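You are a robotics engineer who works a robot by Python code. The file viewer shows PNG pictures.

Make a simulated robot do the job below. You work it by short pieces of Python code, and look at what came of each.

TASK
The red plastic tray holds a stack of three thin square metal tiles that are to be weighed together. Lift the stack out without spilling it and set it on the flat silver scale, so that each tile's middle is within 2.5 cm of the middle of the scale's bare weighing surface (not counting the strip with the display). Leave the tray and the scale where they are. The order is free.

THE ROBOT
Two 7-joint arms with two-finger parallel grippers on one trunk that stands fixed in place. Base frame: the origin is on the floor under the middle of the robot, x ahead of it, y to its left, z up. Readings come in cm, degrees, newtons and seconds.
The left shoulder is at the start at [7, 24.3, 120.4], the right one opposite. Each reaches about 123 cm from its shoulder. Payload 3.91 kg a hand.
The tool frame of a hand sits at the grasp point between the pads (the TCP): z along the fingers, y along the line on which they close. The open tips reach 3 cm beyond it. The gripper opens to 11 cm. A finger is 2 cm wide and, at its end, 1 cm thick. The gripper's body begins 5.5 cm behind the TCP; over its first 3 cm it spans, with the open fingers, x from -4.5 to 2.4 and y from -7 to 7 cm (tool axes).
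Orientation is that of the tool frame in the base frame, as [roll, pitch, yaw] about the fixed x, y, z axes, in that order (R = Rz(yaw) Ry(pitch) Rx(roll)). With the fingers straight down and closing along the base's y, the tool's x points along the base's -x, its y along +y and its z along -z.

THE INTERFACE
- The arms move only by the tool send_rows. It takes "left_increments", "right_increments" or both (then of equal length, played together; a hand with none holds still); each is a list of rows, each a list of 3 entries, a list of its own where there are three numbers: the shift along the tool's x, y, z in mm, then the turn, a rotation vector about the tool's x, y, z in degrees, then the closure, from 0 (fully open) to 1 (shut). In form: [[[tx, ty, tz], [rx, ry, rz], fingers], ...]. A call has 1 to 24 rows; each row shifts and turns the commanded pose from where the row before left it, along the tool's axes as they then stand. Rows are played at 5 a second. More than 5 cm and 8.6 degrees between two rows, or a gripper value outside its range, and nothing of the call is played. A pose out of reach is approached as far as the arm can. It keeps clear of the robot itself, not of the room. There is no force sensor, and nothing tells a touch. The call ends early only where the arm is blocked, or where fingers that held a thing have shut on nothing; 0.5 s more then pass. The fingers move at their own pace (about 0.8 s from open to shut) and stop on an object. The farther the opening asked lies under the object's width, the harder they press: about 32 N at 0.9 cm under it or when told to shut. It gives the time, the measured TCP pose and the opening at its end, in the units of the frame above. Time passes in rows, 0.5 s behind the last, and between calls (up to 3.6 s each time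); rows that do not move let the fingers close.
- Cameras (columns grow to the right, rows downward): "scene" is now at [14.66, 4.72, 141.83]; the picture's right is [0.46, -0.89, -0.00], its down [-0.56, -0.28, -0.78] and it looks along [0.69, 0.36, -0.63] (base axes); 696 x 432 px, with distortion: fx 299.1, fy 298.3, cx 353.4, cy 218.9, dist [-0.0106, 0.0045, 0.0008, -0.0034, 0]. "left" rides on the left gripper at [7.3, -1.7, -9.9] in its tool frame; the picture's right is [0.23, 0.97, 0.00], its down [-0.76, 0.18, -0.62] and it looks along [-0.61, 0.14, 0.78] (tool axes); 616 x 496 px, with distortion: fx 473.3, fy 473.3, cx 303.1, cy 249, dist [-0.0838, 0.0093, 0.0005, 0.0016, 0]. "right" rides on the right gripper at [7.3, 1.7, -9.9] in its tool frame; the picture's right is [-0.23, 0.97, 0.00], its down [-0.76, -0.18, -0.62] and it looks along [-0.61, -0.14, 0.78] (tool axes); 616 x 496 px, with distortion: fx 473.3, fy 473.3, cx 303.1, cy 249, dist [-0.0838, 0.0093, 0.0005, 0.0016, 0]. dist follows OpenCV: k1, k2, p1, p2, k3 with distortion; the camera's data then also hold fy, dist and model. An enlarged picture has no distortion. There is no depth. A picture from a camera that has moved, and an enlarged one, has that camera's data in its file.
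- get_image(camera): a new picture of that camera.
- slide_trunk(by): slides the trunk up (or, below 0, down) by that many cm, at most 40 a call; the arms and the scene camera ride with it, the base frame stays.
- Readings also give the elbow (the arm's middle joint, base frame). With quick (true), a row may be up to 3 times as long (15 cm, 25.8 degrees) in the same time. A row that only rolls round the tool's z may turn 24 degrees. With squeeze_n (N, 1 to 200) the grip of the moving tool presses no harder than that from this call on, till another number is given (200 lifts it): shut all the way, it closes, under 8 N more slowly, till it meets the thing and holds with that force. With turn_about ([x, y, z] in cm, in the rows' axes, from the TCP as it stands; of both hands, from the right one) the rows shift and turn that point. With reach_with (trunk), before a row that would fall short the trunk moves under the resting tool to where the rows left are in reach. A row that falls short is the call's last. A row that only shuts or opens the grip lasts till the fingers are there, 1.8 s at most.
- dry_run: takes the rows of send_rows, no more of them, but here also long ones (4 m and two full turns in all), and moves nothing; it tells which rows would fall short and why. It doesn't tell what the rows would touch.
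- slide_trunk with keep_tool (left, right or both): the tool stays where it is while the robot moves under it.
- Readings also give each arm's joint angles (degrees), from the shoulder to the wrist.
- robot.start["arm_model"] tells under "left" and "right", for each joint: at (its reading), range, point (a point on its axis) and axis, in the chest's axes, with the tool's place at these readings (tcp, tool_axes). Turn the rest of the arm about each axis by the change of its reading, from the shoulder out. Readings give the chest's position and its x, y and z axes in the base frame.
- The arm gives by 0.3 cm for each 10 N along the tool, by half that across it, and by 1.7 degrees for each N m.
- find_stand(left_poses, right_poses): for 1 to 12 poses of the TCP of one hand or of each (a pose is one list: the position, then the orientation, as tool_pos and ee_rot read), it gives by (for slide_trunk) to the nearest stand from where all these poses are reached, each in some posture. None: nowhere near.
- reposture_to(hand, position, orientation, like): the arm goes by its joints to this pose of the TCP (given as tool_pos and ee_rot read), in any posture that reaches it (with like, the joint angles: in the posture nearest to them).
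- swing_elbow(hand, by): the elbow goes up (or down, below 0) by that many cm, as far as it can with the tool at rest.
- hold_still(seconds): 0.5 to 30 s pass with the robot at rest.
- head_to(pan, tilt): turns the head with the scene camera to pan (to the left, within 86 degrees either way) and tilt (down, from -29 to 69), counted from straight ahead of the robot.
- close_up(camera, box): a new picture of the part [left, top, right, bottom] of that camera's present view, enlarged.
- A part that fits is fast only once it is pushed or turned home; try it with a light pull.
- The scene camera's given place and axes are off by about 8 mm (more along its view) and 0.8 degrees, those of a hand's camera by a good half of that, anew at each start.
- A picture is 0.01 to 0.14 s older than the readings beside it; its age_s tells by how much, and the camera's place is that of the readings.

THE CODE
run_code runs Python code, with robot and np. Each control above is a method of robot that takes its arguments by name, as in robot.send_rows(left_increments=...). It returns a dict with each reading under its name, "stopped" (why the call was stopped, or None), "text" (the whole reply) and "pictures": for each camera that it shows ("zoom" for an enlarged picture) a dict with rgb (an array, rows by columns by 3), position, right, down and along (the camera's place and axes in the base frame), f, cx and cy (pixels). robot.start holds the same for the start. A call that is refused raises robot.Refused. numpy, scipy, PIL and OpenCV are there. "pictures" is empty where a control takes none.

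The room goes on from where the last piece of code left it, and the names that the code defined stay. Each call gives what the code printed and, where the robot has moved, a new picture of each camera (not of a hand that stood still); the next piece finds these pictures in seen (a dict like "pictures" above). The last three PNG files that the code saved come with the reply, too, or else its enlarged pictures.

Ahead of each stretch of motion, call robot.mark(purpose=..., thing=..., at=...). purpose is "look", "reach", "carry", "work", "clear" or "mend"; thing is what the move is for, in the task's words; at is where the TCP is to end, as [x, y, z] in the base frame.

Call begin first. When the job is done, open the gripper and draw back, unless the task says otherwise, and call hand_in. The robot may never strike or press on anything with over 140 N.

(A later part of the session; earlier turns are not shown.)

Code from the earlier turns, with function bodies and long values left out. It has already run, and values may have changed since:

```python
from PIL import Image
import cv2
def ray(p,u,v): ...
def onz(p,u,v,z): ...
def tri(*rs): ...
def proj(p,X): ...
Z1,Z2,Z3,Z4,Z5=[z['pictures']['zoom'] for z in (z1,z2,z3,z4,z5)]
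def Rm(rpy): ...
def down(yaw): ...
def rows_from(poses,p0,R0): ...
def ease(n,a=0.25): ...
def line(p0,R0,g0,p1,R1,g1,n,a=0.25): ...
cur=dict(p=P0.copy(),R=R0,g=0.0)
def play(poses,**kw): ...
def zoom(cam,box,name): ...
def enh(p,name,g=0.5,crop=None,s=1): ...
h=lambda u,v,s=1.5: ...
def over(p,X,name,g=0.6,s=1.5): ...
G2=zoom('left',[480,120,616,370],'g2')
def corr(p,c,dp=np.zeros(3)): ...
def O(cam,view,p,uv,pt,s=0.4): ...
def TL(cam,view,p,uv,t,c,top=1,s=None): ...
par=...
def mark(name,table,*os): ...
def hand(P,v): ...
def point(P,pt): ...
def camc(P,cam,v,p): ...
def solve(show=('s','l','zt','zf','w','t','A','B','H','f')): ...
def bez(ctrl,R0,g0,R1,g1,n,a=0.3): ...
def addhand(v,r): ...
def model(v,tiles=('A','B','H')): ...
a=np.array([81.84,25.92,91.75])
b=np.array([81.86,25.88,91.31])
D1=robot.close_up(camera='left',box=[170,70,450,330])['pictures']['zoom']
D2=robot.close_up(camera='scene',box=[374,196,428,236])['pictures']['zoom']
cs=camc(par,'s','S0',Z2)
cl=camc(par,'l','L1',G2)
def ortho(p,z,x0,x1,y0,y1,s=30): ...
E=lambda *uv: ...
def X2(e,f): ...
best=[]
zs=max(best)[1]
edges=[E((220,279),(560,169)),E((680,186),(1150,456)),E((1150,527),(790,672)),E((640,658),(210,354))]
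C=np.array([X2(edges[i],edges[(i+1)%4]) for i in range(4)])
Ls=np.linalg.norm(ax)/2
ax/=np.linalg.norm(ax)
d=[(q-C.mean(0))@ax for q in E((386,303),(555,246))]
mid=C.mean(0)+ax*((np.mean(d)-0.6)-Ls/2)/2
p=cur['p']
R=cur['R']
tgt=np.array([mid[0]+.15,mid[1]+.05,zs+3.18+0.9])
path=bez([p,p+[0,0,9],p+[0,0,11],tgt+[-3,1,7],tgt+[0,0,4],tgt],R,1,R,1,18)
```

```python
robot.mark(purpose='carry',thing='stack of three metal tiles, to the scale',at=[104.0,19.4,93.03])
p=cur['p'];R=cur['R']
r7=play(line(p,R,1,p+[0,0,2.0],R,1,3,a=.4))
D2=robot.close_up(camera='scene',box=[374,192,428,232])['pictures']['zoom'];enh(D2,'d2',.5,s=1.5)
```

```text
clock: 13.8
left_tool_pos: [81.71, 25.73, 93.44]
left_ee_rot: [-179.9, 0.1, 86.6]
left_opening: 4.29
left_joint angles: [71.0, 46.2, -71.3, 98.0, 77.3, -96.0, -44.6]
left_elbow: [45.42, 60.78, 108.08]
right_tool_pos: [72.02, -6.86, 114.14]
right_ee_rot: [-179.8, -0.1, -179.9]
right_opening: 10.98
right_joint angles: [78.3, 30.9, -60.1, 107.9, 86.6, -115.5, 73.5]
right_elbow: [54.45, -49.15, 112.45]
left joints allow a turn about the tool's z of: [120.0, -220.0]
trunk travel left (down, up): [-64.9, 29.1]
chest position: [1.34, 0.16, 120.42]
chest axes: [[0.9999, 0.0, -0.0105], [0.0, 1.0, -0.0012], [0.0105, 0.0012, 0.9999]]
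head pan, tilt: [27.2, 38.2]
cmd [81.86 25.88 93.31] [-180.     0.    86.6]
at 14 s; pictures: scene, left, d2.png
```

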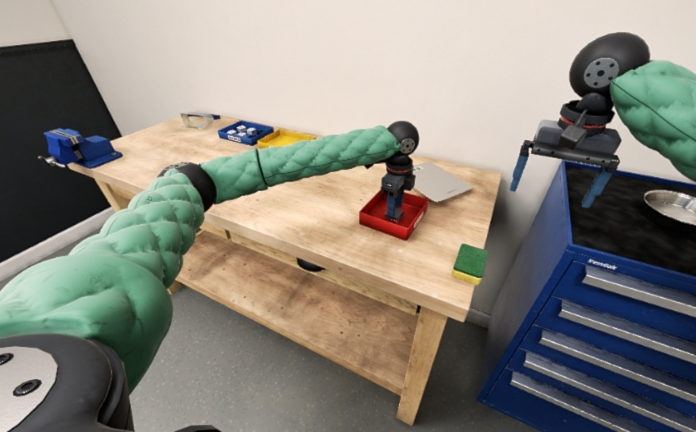

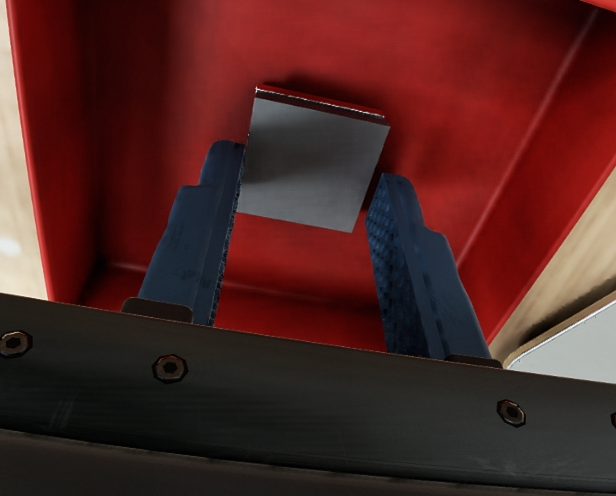

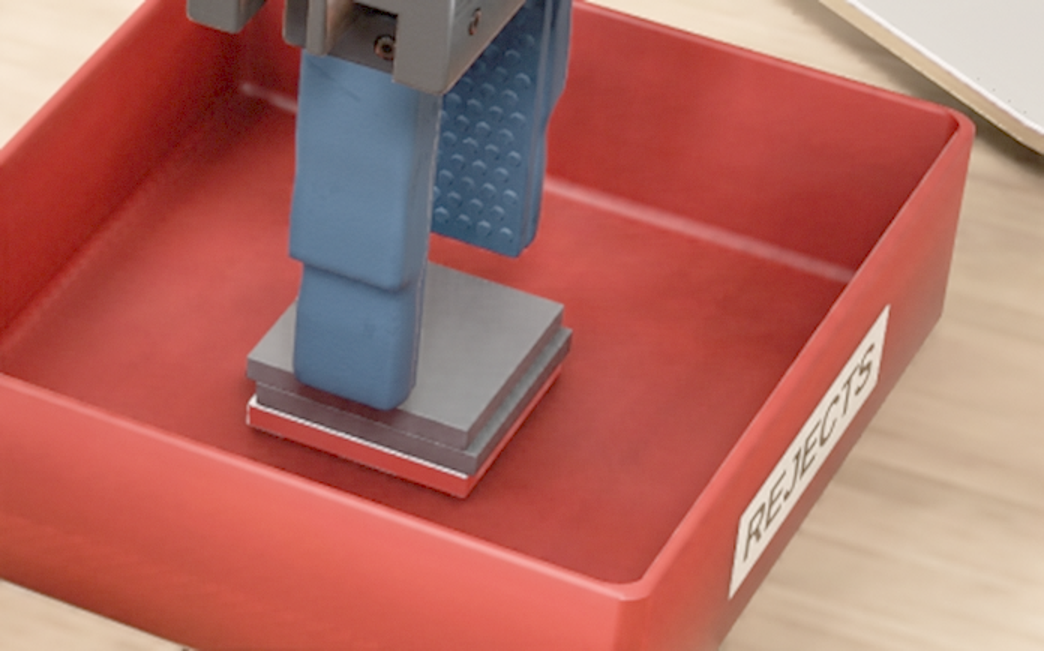

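```python
robot.mark(purpose='mend',thing='stack of three metal tiles, gripped anew',at=[81.65,25.85,91.48])
p=cur['p'];R=cur['R'];b=np.array([81.82,25.86,91.25])
r8=play([(p,R,.5)]+line(p,R,.5,b,R,.5,3,a=.4)+[(b,R,.5),(b,R,1.0)],squeeze_n=200)
D1=robot.close_up(camera='left',box=[170,70,450,330])['pictures']['zoom'];enh(D1,'d1',.5,s=1.5)
D2=robot.close_up(camera='scene',box=[374,196,428,236])['pictures']['zoom'];enh(D2,'d2',.5,s=1.5)
```

```text
clock: 16.4
left_tool_pos: [81.68, 25.82, 91.3]
left_ee_rot: [179.7, 0.0, 86.3]
left_opening: 4.29
left_joint angles: [69.7, 46.2, -71.6, 97.9, 76.0, -94.6, -44.8]
left_elbow: [44.75, 61.04, 107.58]
right_tool_pos: [72.01, -6.87, 114.15]
right_ee_rot: [-179.8, -0.1, -179.9]
right_opening: 10.98
right_joint angles: [78.3, 30.9, -60.1, 107.9, 86.6, -115.5, 73.5]
right_elbow: [54.45, -49.15, 112.45]
left joints allow a turn about the tool's z of: [120.0, -220.0]
trunk travel left (down, up): [-64.9, 29.1]
chest position: [1.3, 0.14, 120.41]
chest axes: [[0.9999, 0.0, -0.0102], [0.0, 1.0, -0.0011], [0.0102, 0.0011, 0.9999]]
head pan, tilt: [27.2, 38.2]
cmd [81.82 25.86 91.25] [-180.     0.    86.6]
at 16 s; pictures: scene, left, d1.png, d2.png
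```

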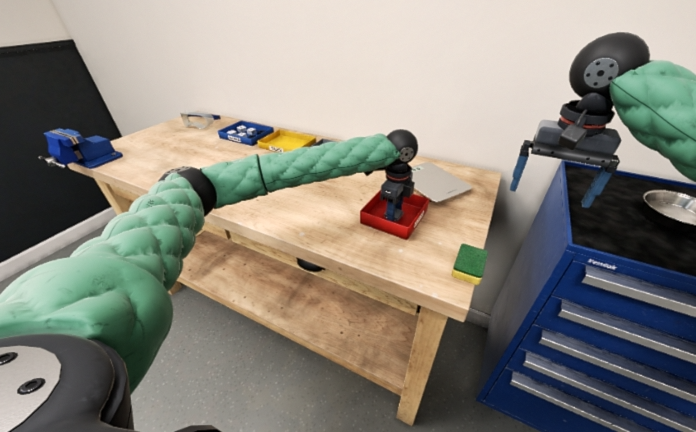

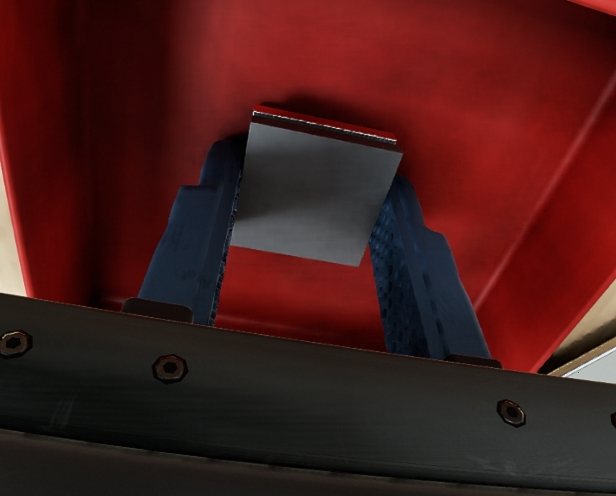

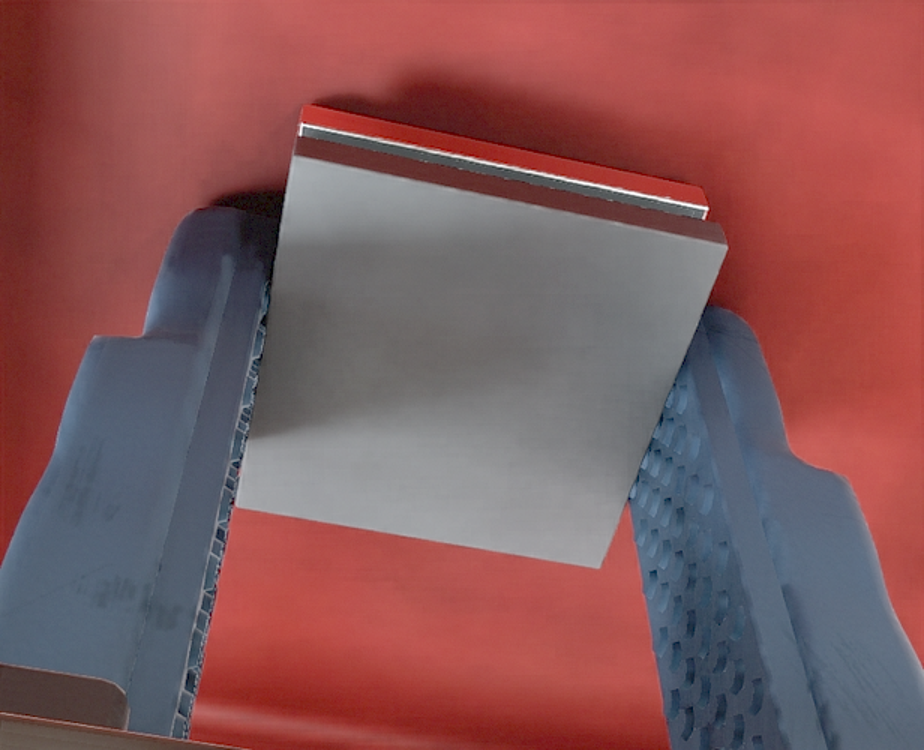

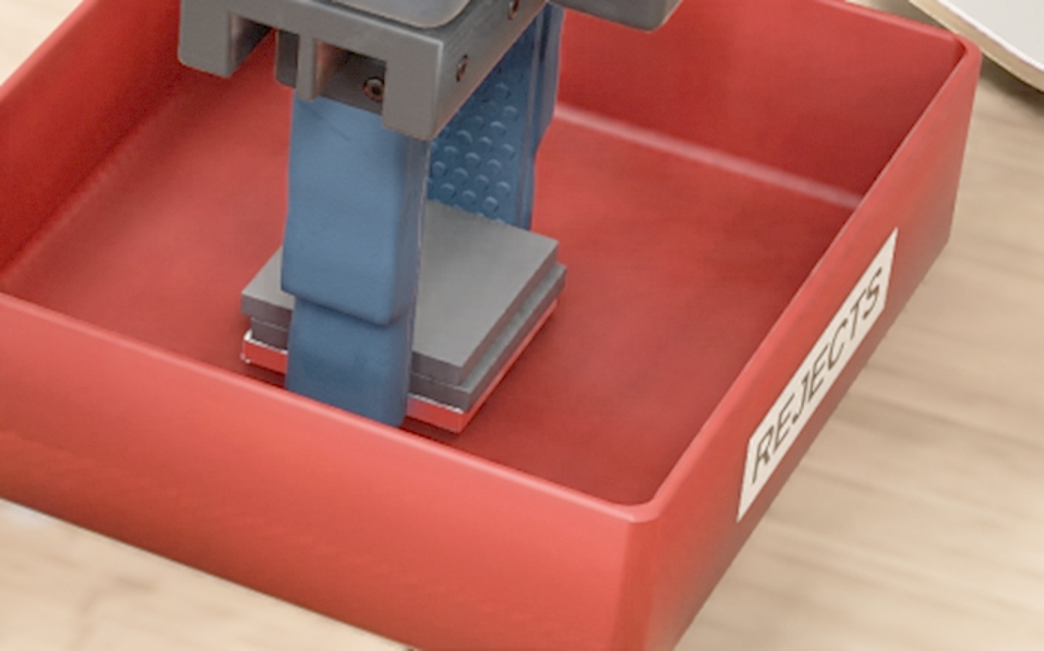

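```python
robot.mark(purpose='carry',thing='stack of three metal tiles, to the scale',at=[104.0,19.4,92.85])
p=cur['p'];R=cur['R']
r9=play(line(p,R,1,p+[0,0,1.2],R,1,3,a=.4))
D3=robot.close_up(camera='left',box=[170,70,450,330])['pictures']['zoom'];enh(D3,'d1',.5,s=1.5)
D2=robot.close_up(camera='scene',box=[374,196,428,236])['pictures']['zoom'];enh(D2,'d2',.5,s=1.5)
```

```text
clock: 17.5
left_tool_pos: [81.6, 25.78, 92.55]
left_ee_rot: [179.8, 0.0, 86.3]
left_opening: 4.29
left_joint angles: [70.3, 46.2, -71.2, 98.2, 76.6, -95.5, -44.7]
left_elbow: [45.3, 60.74, 108.14]
right_tool_pos: [72.02, -6.87, 114.15]
right_ee_rot: [-179.8, -0.1, -179.9]
right_opening: 10.98
right_joint angles: [78.3, 30.9, -60.1, 107.9, 86.6, -115.5, 73.5]
right_elbow: [54.45, -49.74, 112.22]
left joints allow a turn about the tool's z of: [120.0, -220.0]
trunk travel left (down, up): [-64.9, 29.1]
chest position: [1.34, 0.16, 120.41]
chest axes: [[0.9999, 0.0, -0.0106], [0.0, 1.0, -0.0012], [0.0106, 0.0012, 0.9999]]
head pan, tilt: [27.2, 38.2]
cmd [81.82 25.86 92.45] [-180.     0.    86.6]
at 18 s; pictures: scene, left, d1.png, d2.png
```

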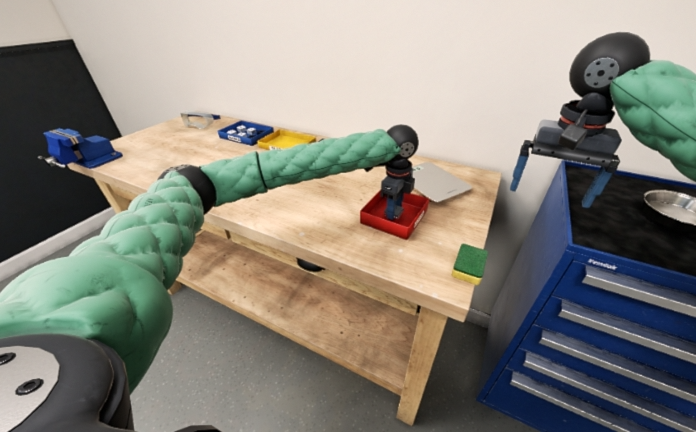

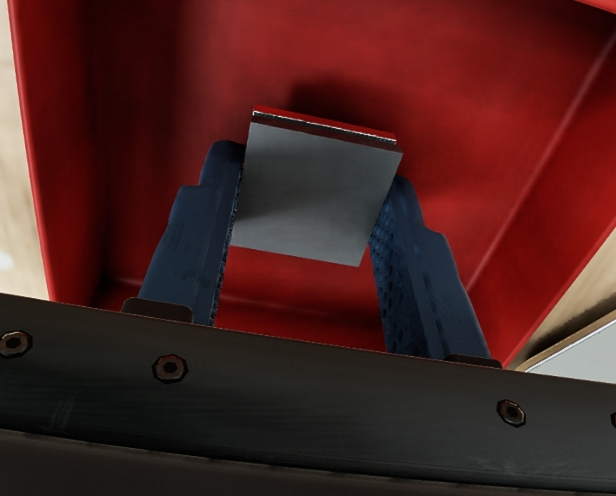

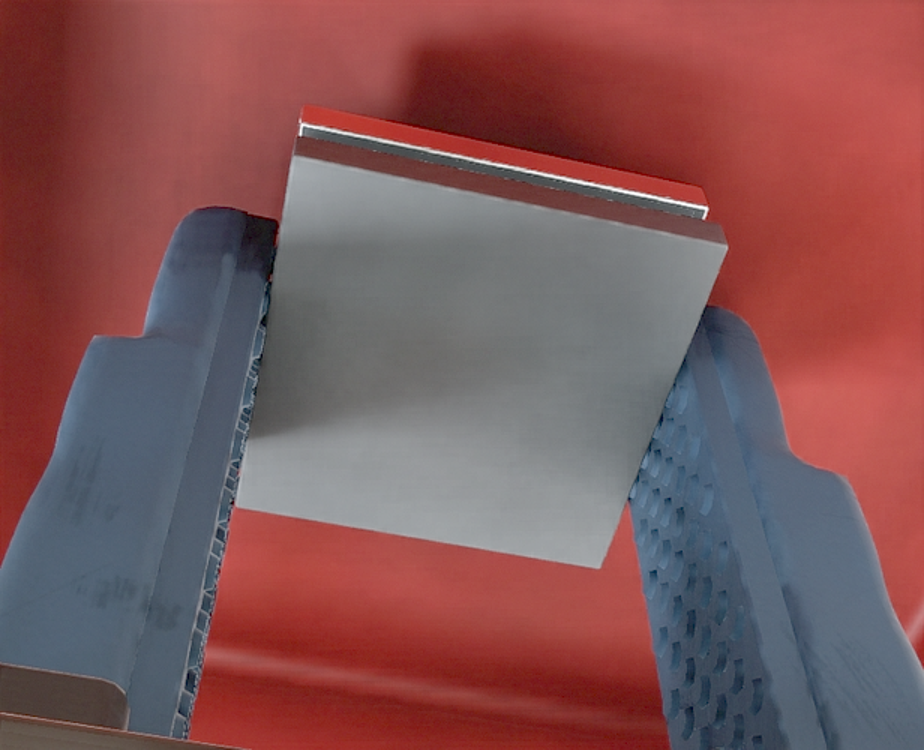

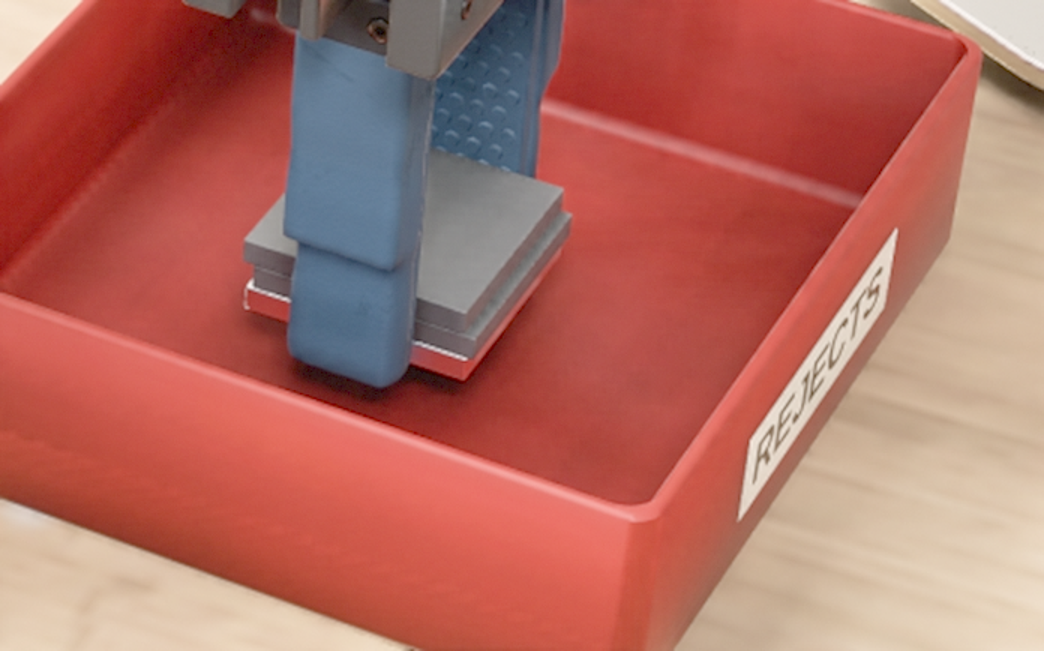

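```python
p=cur['p'];R=cur['R'];tgt=np.array([mid[0]+.15,mid[1]+.05,93.6])
path=bez([p,p+[0,0,7],p+[0,0,9.5],tgt+[-3,1,7],tgt+[0,0,4],tgt],R,1,R,1,17)
r10=play(path)
D3=robot.close_up(camera='left',box=[170,70,450,330])['pictures']['zoom'];enh(D3,'d1',.7,s=1.5)
D2=robot.close_up(camera='scene',box=[392,150,480,210])['pictures']['zoom'];enh(D2,'d2',1,s=2)
```

```text
clock: 21.5
left_tool_pos: [104.02, 19.24, 93.81]
left_ee_rot: [179.8, -0.1, 86.3]
left_opening: 4.29
left_joint angles: [78.6, 22.1, -72.5, 54.6, 73.4, -93.6, -63.4]
left_elbow: [57.78, 41.2, 111.49]
right_tool_pos: [72.0, -7.03, 114.15]
right_ee_rot: [-179.9, -0.1, -179.9]
right_opening: 10.98
right_joint angles: [78.4, 30.9, -60.0, 108.1, 86.8, -115.6, 73.7]
right_elbow: [54.36, -49.01, 112.63]
left joints allow a turn about the tool's z of: [100.0, -240.0]
trunk travel left (down, up): [-64.9, 29.1]
chest position: [1.54, 0.04, 120.29]
chest axes: [[0.9999, -0.0001, -0.012], [0.0001, 1.0, 0.0], [0.012, 0.0, 0.9999]]
head pan, tilt: [27.2, 38.2]
cmd [104.14  19.41  93.6 ] [-180.     0.    86.6]
at 21 s; pictures: scene, left, d1.png, d2.png
```

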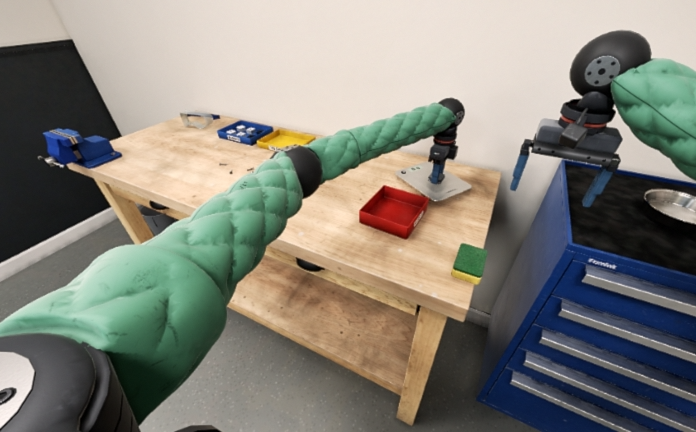

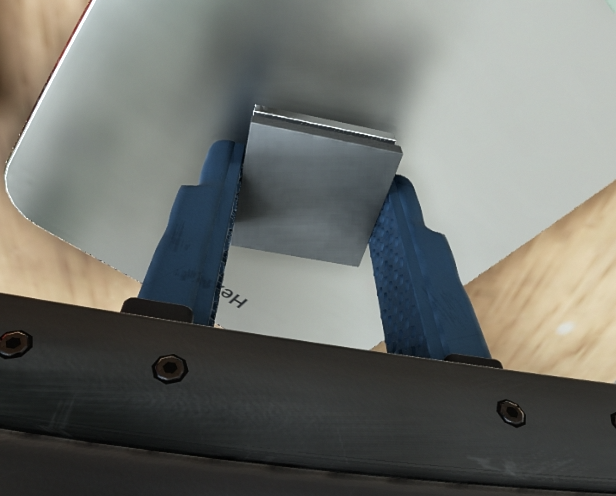

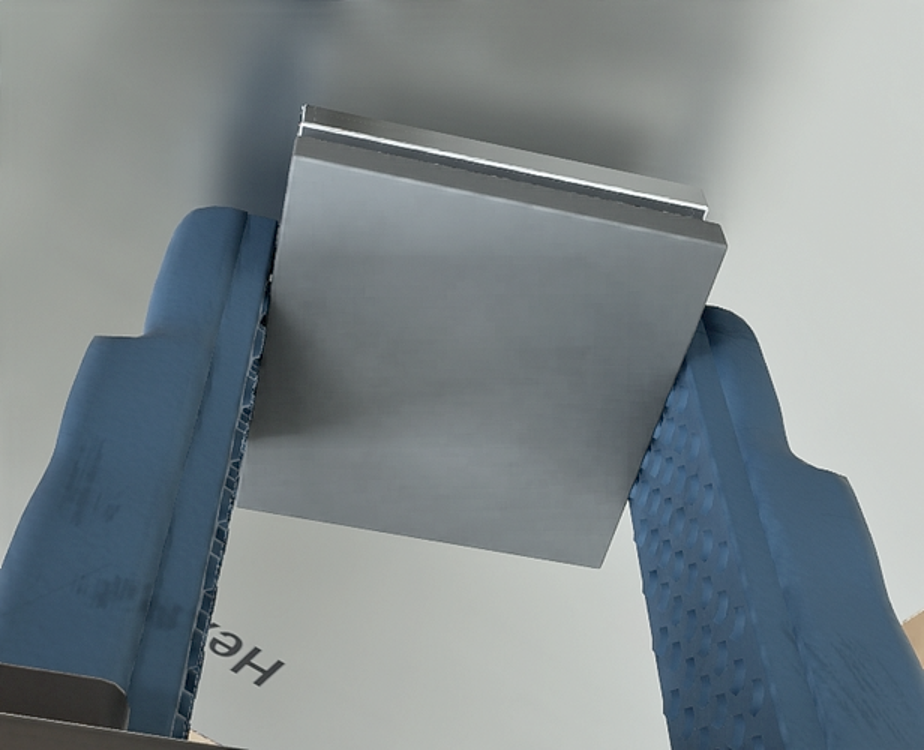

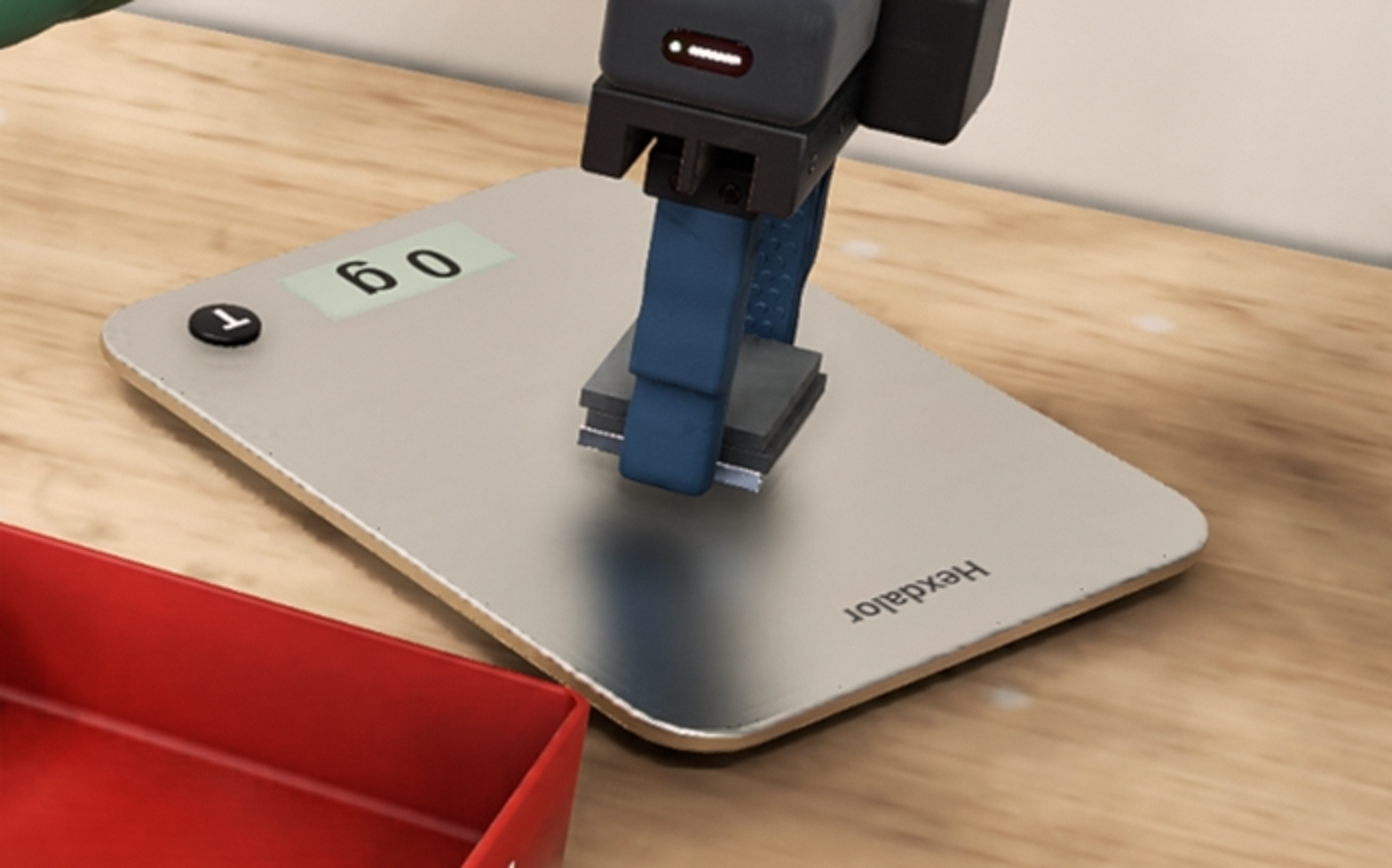

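```python
c_l=corr(D3,par['l']);c_s=corr(D2,par['s'])
for a_,b_ in [((990,573),(286,662)),((971,560),(260,687))]:
    print('H',tri(ray(c_s,*h(*a_,2)),ray(c_l,*h(*b_))))
for a_,b_ in [((990,573),(260,687)),((971,560),(286,662))]:
    print('H swapped',tri(ray(c_s,*h(*a_,2)),ray(c_l,*h(*b_))))
print('bottom nl',tri(ray(c_s,*h(578,444,2)),ray(c_l,*h(302,104))))
print('top nl',tri(ray(c_s,*h(581,389,2)),ray(c_l,*h(293,155))))
print('top fr',tri(ray(c_s,*h(823,353,2)),ray(c_l,*h(601,569))))
print('top nr',tri(ray(c_s,*h(762,436,2)),ray(c_l,*h(237,506))))
```

```text
H (array([102.56,  12.2 ,  89.45]), [0.15, 0.15])
H (array([102.14,  12.5 ,  90.08]), [0.04, 0.04])
H swapped (array([102.17,  12.09,  89.78]), [0.04, 0.04])
H swapped (array([102.52,  12.61,  89.75]), [0.07, 0.07])
bottom nl (array([101.97,  21.61,  90.75]), [0.03, 0.03])
top nl (array([101.98,  21.73,  92.17]), [0.0, 0.0])
top fr (array([106.  ,  17.19,  92.17]), [0.04, 0.04])
top nr (array([101.73,  17.5 ,  92.17]), [0.0, 0.0])
at 21 s; pictures: none, as the robot has not moved
```

```python
p=cur['p'];R=cur['R'];d=np.array([0,0,-0.95])
r11=play([(p+d*s,R,1) for s in (.35,.7,.9,1)])
D2=robot.close_up(camera='scene',box=[392,150,480,210])['pictures']['zoom'];enh(D2,'d2',1,s=1.5)
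```

```text
clock: 22.5
left_tool_pos: [103.87, 19.28, 92.71]
left_ee_rot: [179.8, -0.1, 86.3]
left_opening: 4.29
left_joint angles: [78.7, 22.1, -74.0, 54.3, 74.3, -92.4, -63.4]
left_elbow: [57.6, 41.25, 111.19]
right_tool_pos: [71.99, -7.01, 114.14]
right_ee_rot: [-179.9, -0.1, -179.9]
right_opening: 10.98
right_joint angles: [78.4, 30.9, -60.0, 108.1, 86.8, -115.6, 73.7]
right_elbow: [54.36, -49.01, 112.63]
left joints allow a turn about the tool's z of: [100.0, -240.0]
trunk travel left (down, up): [-64.9, 29.1]
chest position: [1.54, 0.05, 120.31]
chest axes: [[0.9999, 0.0, -0.0119], [0.0, 1.0, -0.0001], [0.0119, 0.0001, 0.9999]]
head pan, tilt: [27.2, 38.2]
cmd [104.14  19.41  92.65] [-180.     0.    86.6]
at 23 s; pictures: scene, left, d2.png
```

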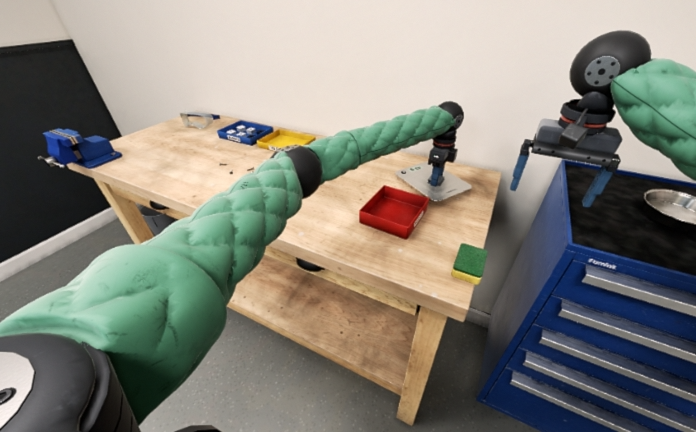

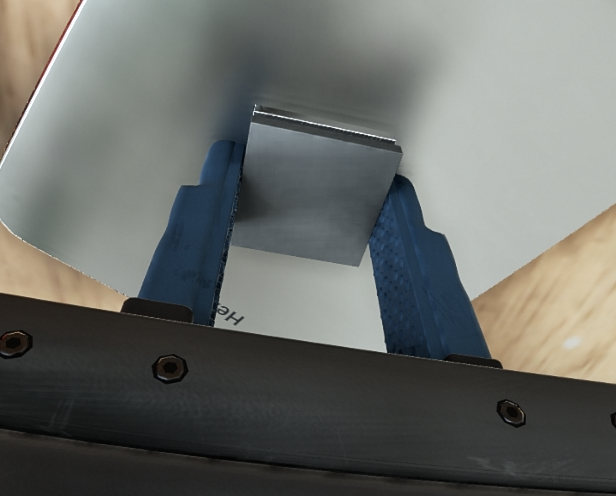

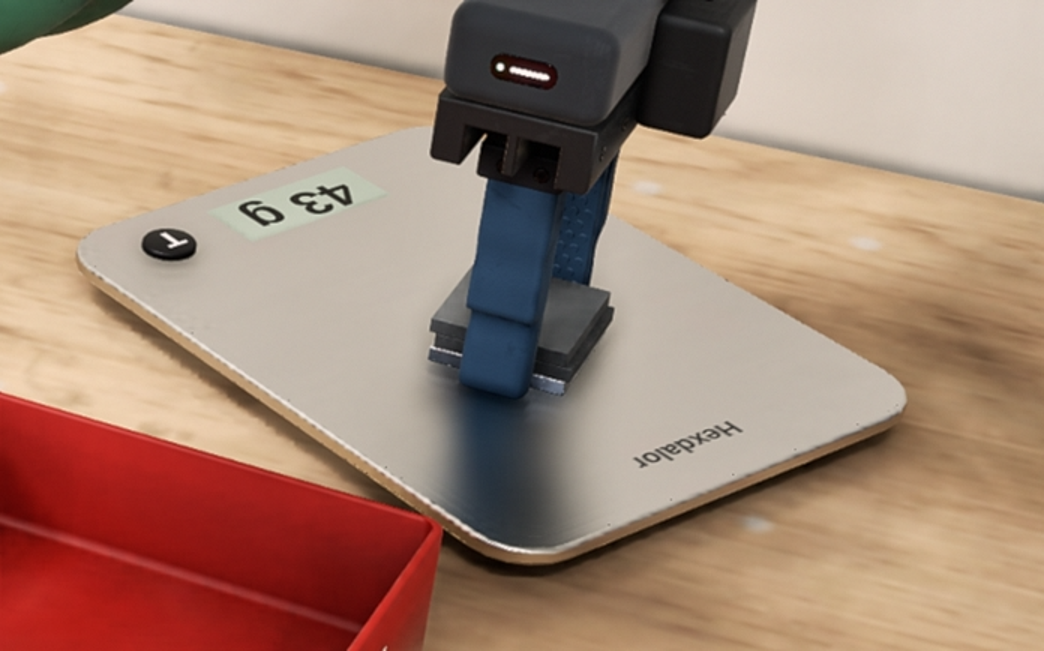

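```python
p=cur['p'];R=cur['R'];tgt=p+[-3,4,14]
robot.mark(purpose='clear',thing='stack of three metal tiles on the scale',at=[float(v) for v in tgt])
r12=play([(p,R,.47)]+bez([p,p+[0,0,8],tgt],R,.47,R,0,8))
D2=robot.close_up(camera='scene',box=[392,150,480,210])['pictures']['zoom'];enh(D2,'d2',1,s=2)
c_s=corr(D2,par['s']);o=ortho(c_s,89.78,88,120,4,38,20).copy()
cv2.circle(o,(int((38-mid[1])*20),int((120-mid[0])*20)),50,(0,255,0),1);Image.fromarray(o).save('o.png')
D4=robot.close_up(camera='scene',box=[350,175,440,245])['pictures']['zoom'];enh(D4,'d4',1)
```

```text
clock: 24.9
left_tool_pos: [100.82, 23.09, 106.74]
left_ee_rot: [179.8, -0.1, 86.8]
left_opening: 10.86
left_joint angles: [84.6, 28.0, -70.7, 62.9, 77.3, -101.8, -60.5]
left_elbow: [56.02, 46.48, 117.02]
right_tool_pos: [71.98, -6.91, 114.07]
right_ee_rot: [-179.9, -0.1, -179.9]
right_opening: 10.98
right_joint angles: [78.4, 30.8, -60.1, 108.0, 86.8, -115.6, 73.7]
right_elbow: [54.36, -49.01, 112.63]
left joints allow a turn about the tool's z of: [110.0, -240.0]
trunk travel left (down, up): [-64.9, 29.1]
chest position: [1.45, 0.02, 120.18]
chest axes: [[0.9999, -0.0002, -0.0117], [0.0002, 1.0, -0.0005], [0.0117, 0.0005, 0.9999]]
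head pan, tilt: [27.2, 38.2]
cmd [101.14  23.41 106.65] [-180.     0.    86.6]
at 25 s; pictures: scene, left, d2.png, o.png, d4.png
```

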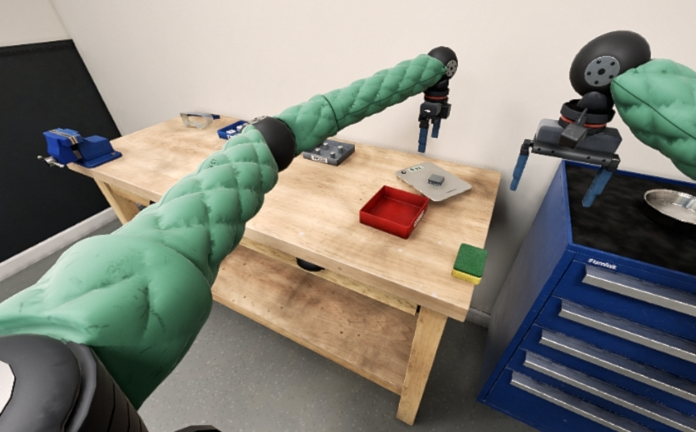

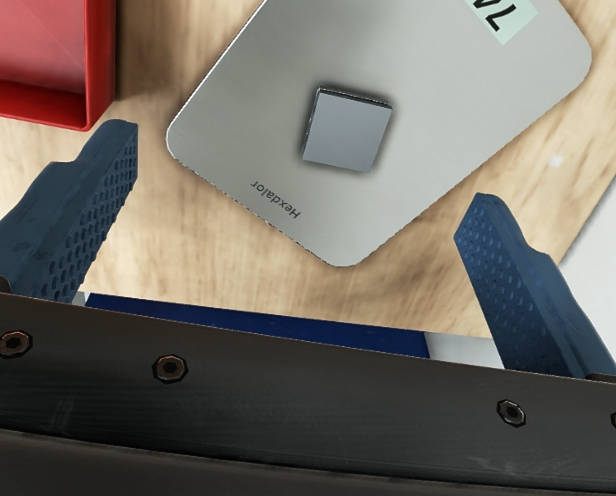

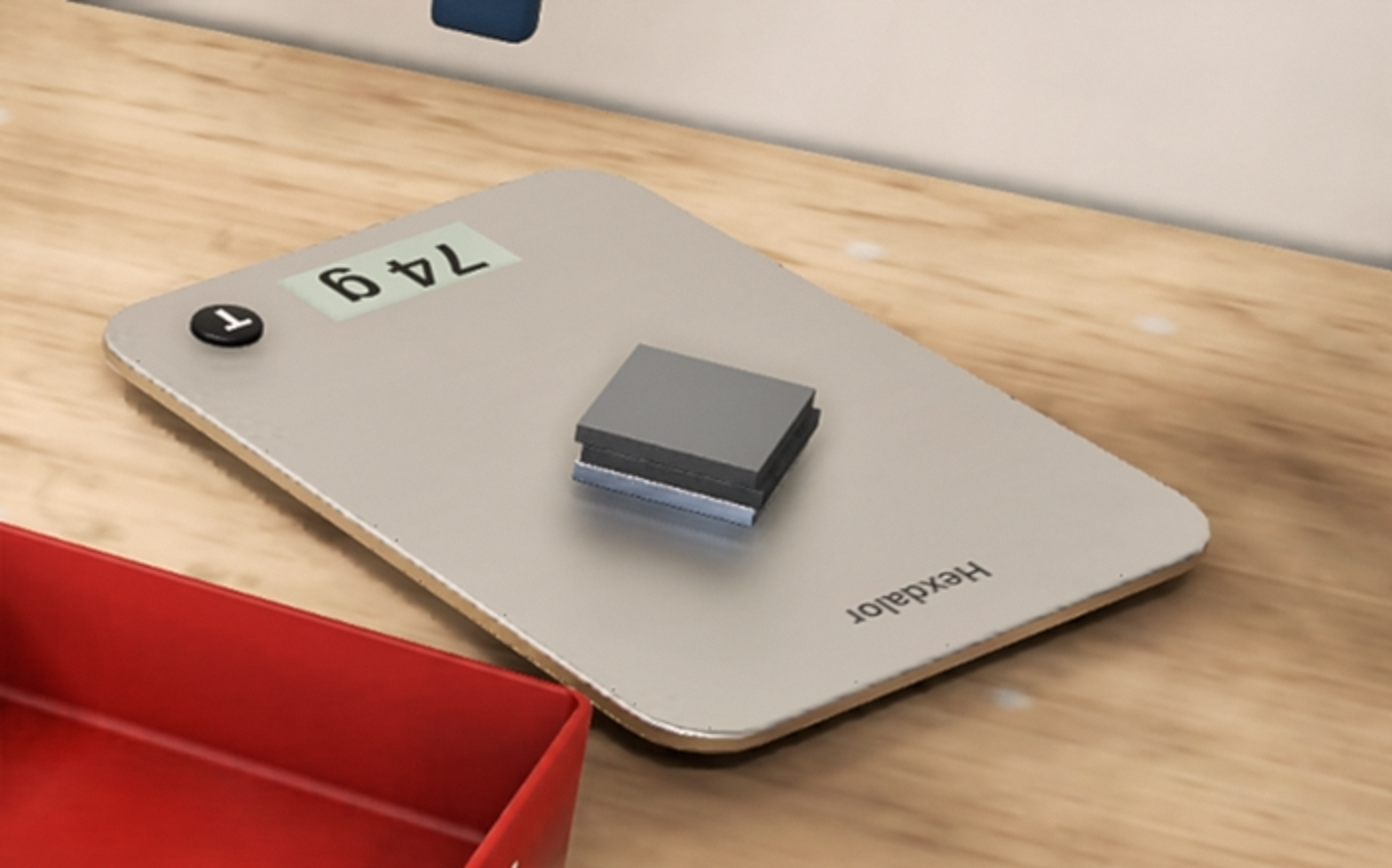

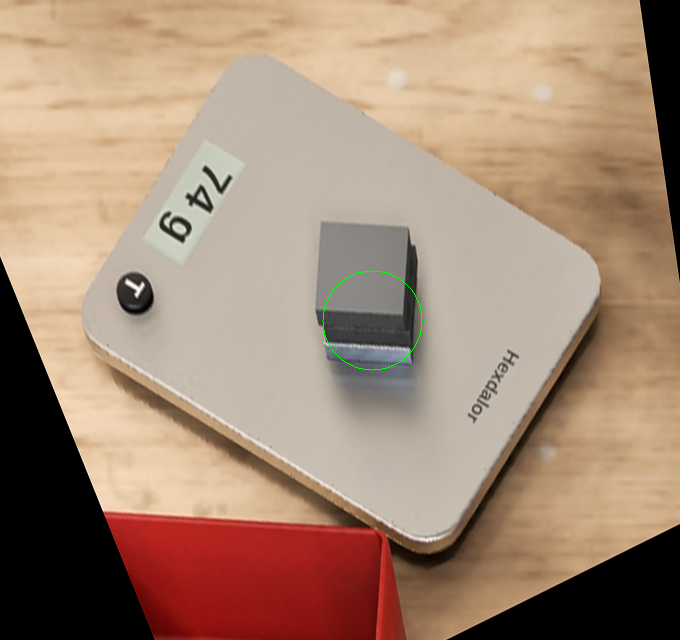

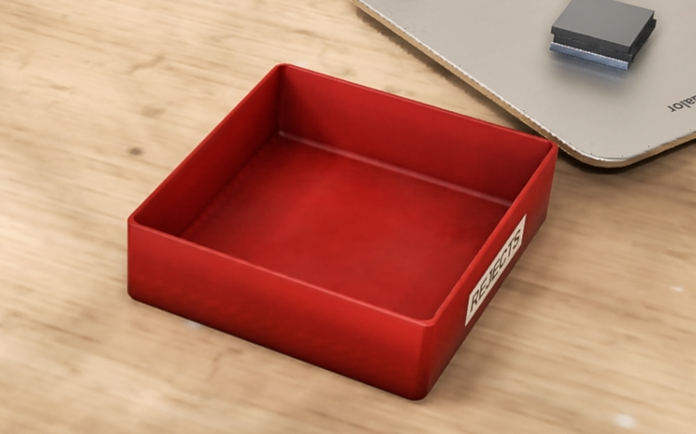

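```python
top=np.mean([onz(c_s,*h(*q,2),89.78+1.44) for q in [(575,424),(640,344),(816,388),(757,472)]],0)
print('top tile',top,'off',np.linalg.norm(top[:2]-mid))
a_,b_=[onz(c_s,*h(*q,2),89.78) for q in [(573,479),(753,527)]];e=(b_-a_)[:2];bot=(a_+b_)[:2]/2+np.array([-e[1],e[0]])/2
print('bottom tile',bot,'off',np.linalg.norm(bot-mid))
c0=corr(Z1,par['s']);c1=corr(D4,par['s'])
for u,v in [((133,226),(131,219)),((283,70),(284,64)),((558,150),(556,145)),((430,334),(428,325))]: print('tray corner shift',onz(c1,*v,92.4)-onz(c0,*u,92.4))
print('bench mark',onz(c1,135,151,88)-onz(c0,141,153,88))
print('scale',onz(c_s,*h(991,574,2),89.78)-onz(corr(Z2,par['s']),*h(988,536,2),89.78))
```

```text
top tile [104.07  19.49  91.22] off 0.14728733823482126
bottom tile [104.07  19.38] off 0.08160472052880863
tray corner shift [0.49 0.02 0.  ]
tray corner shift [ 0.49 -0.14  0.  ]
tray corner shift [ 0.26 -0.06  0.  ]
tray corner shift [0.55 0.01 0.  ]
bench mark [0.02 0.06 0.  ]
scale [-0.05 -0.02  0.  ]
at 25 s; pictures: none, as the robot has not moved
```

Request:
hand_in()

```text
Handed in.
```

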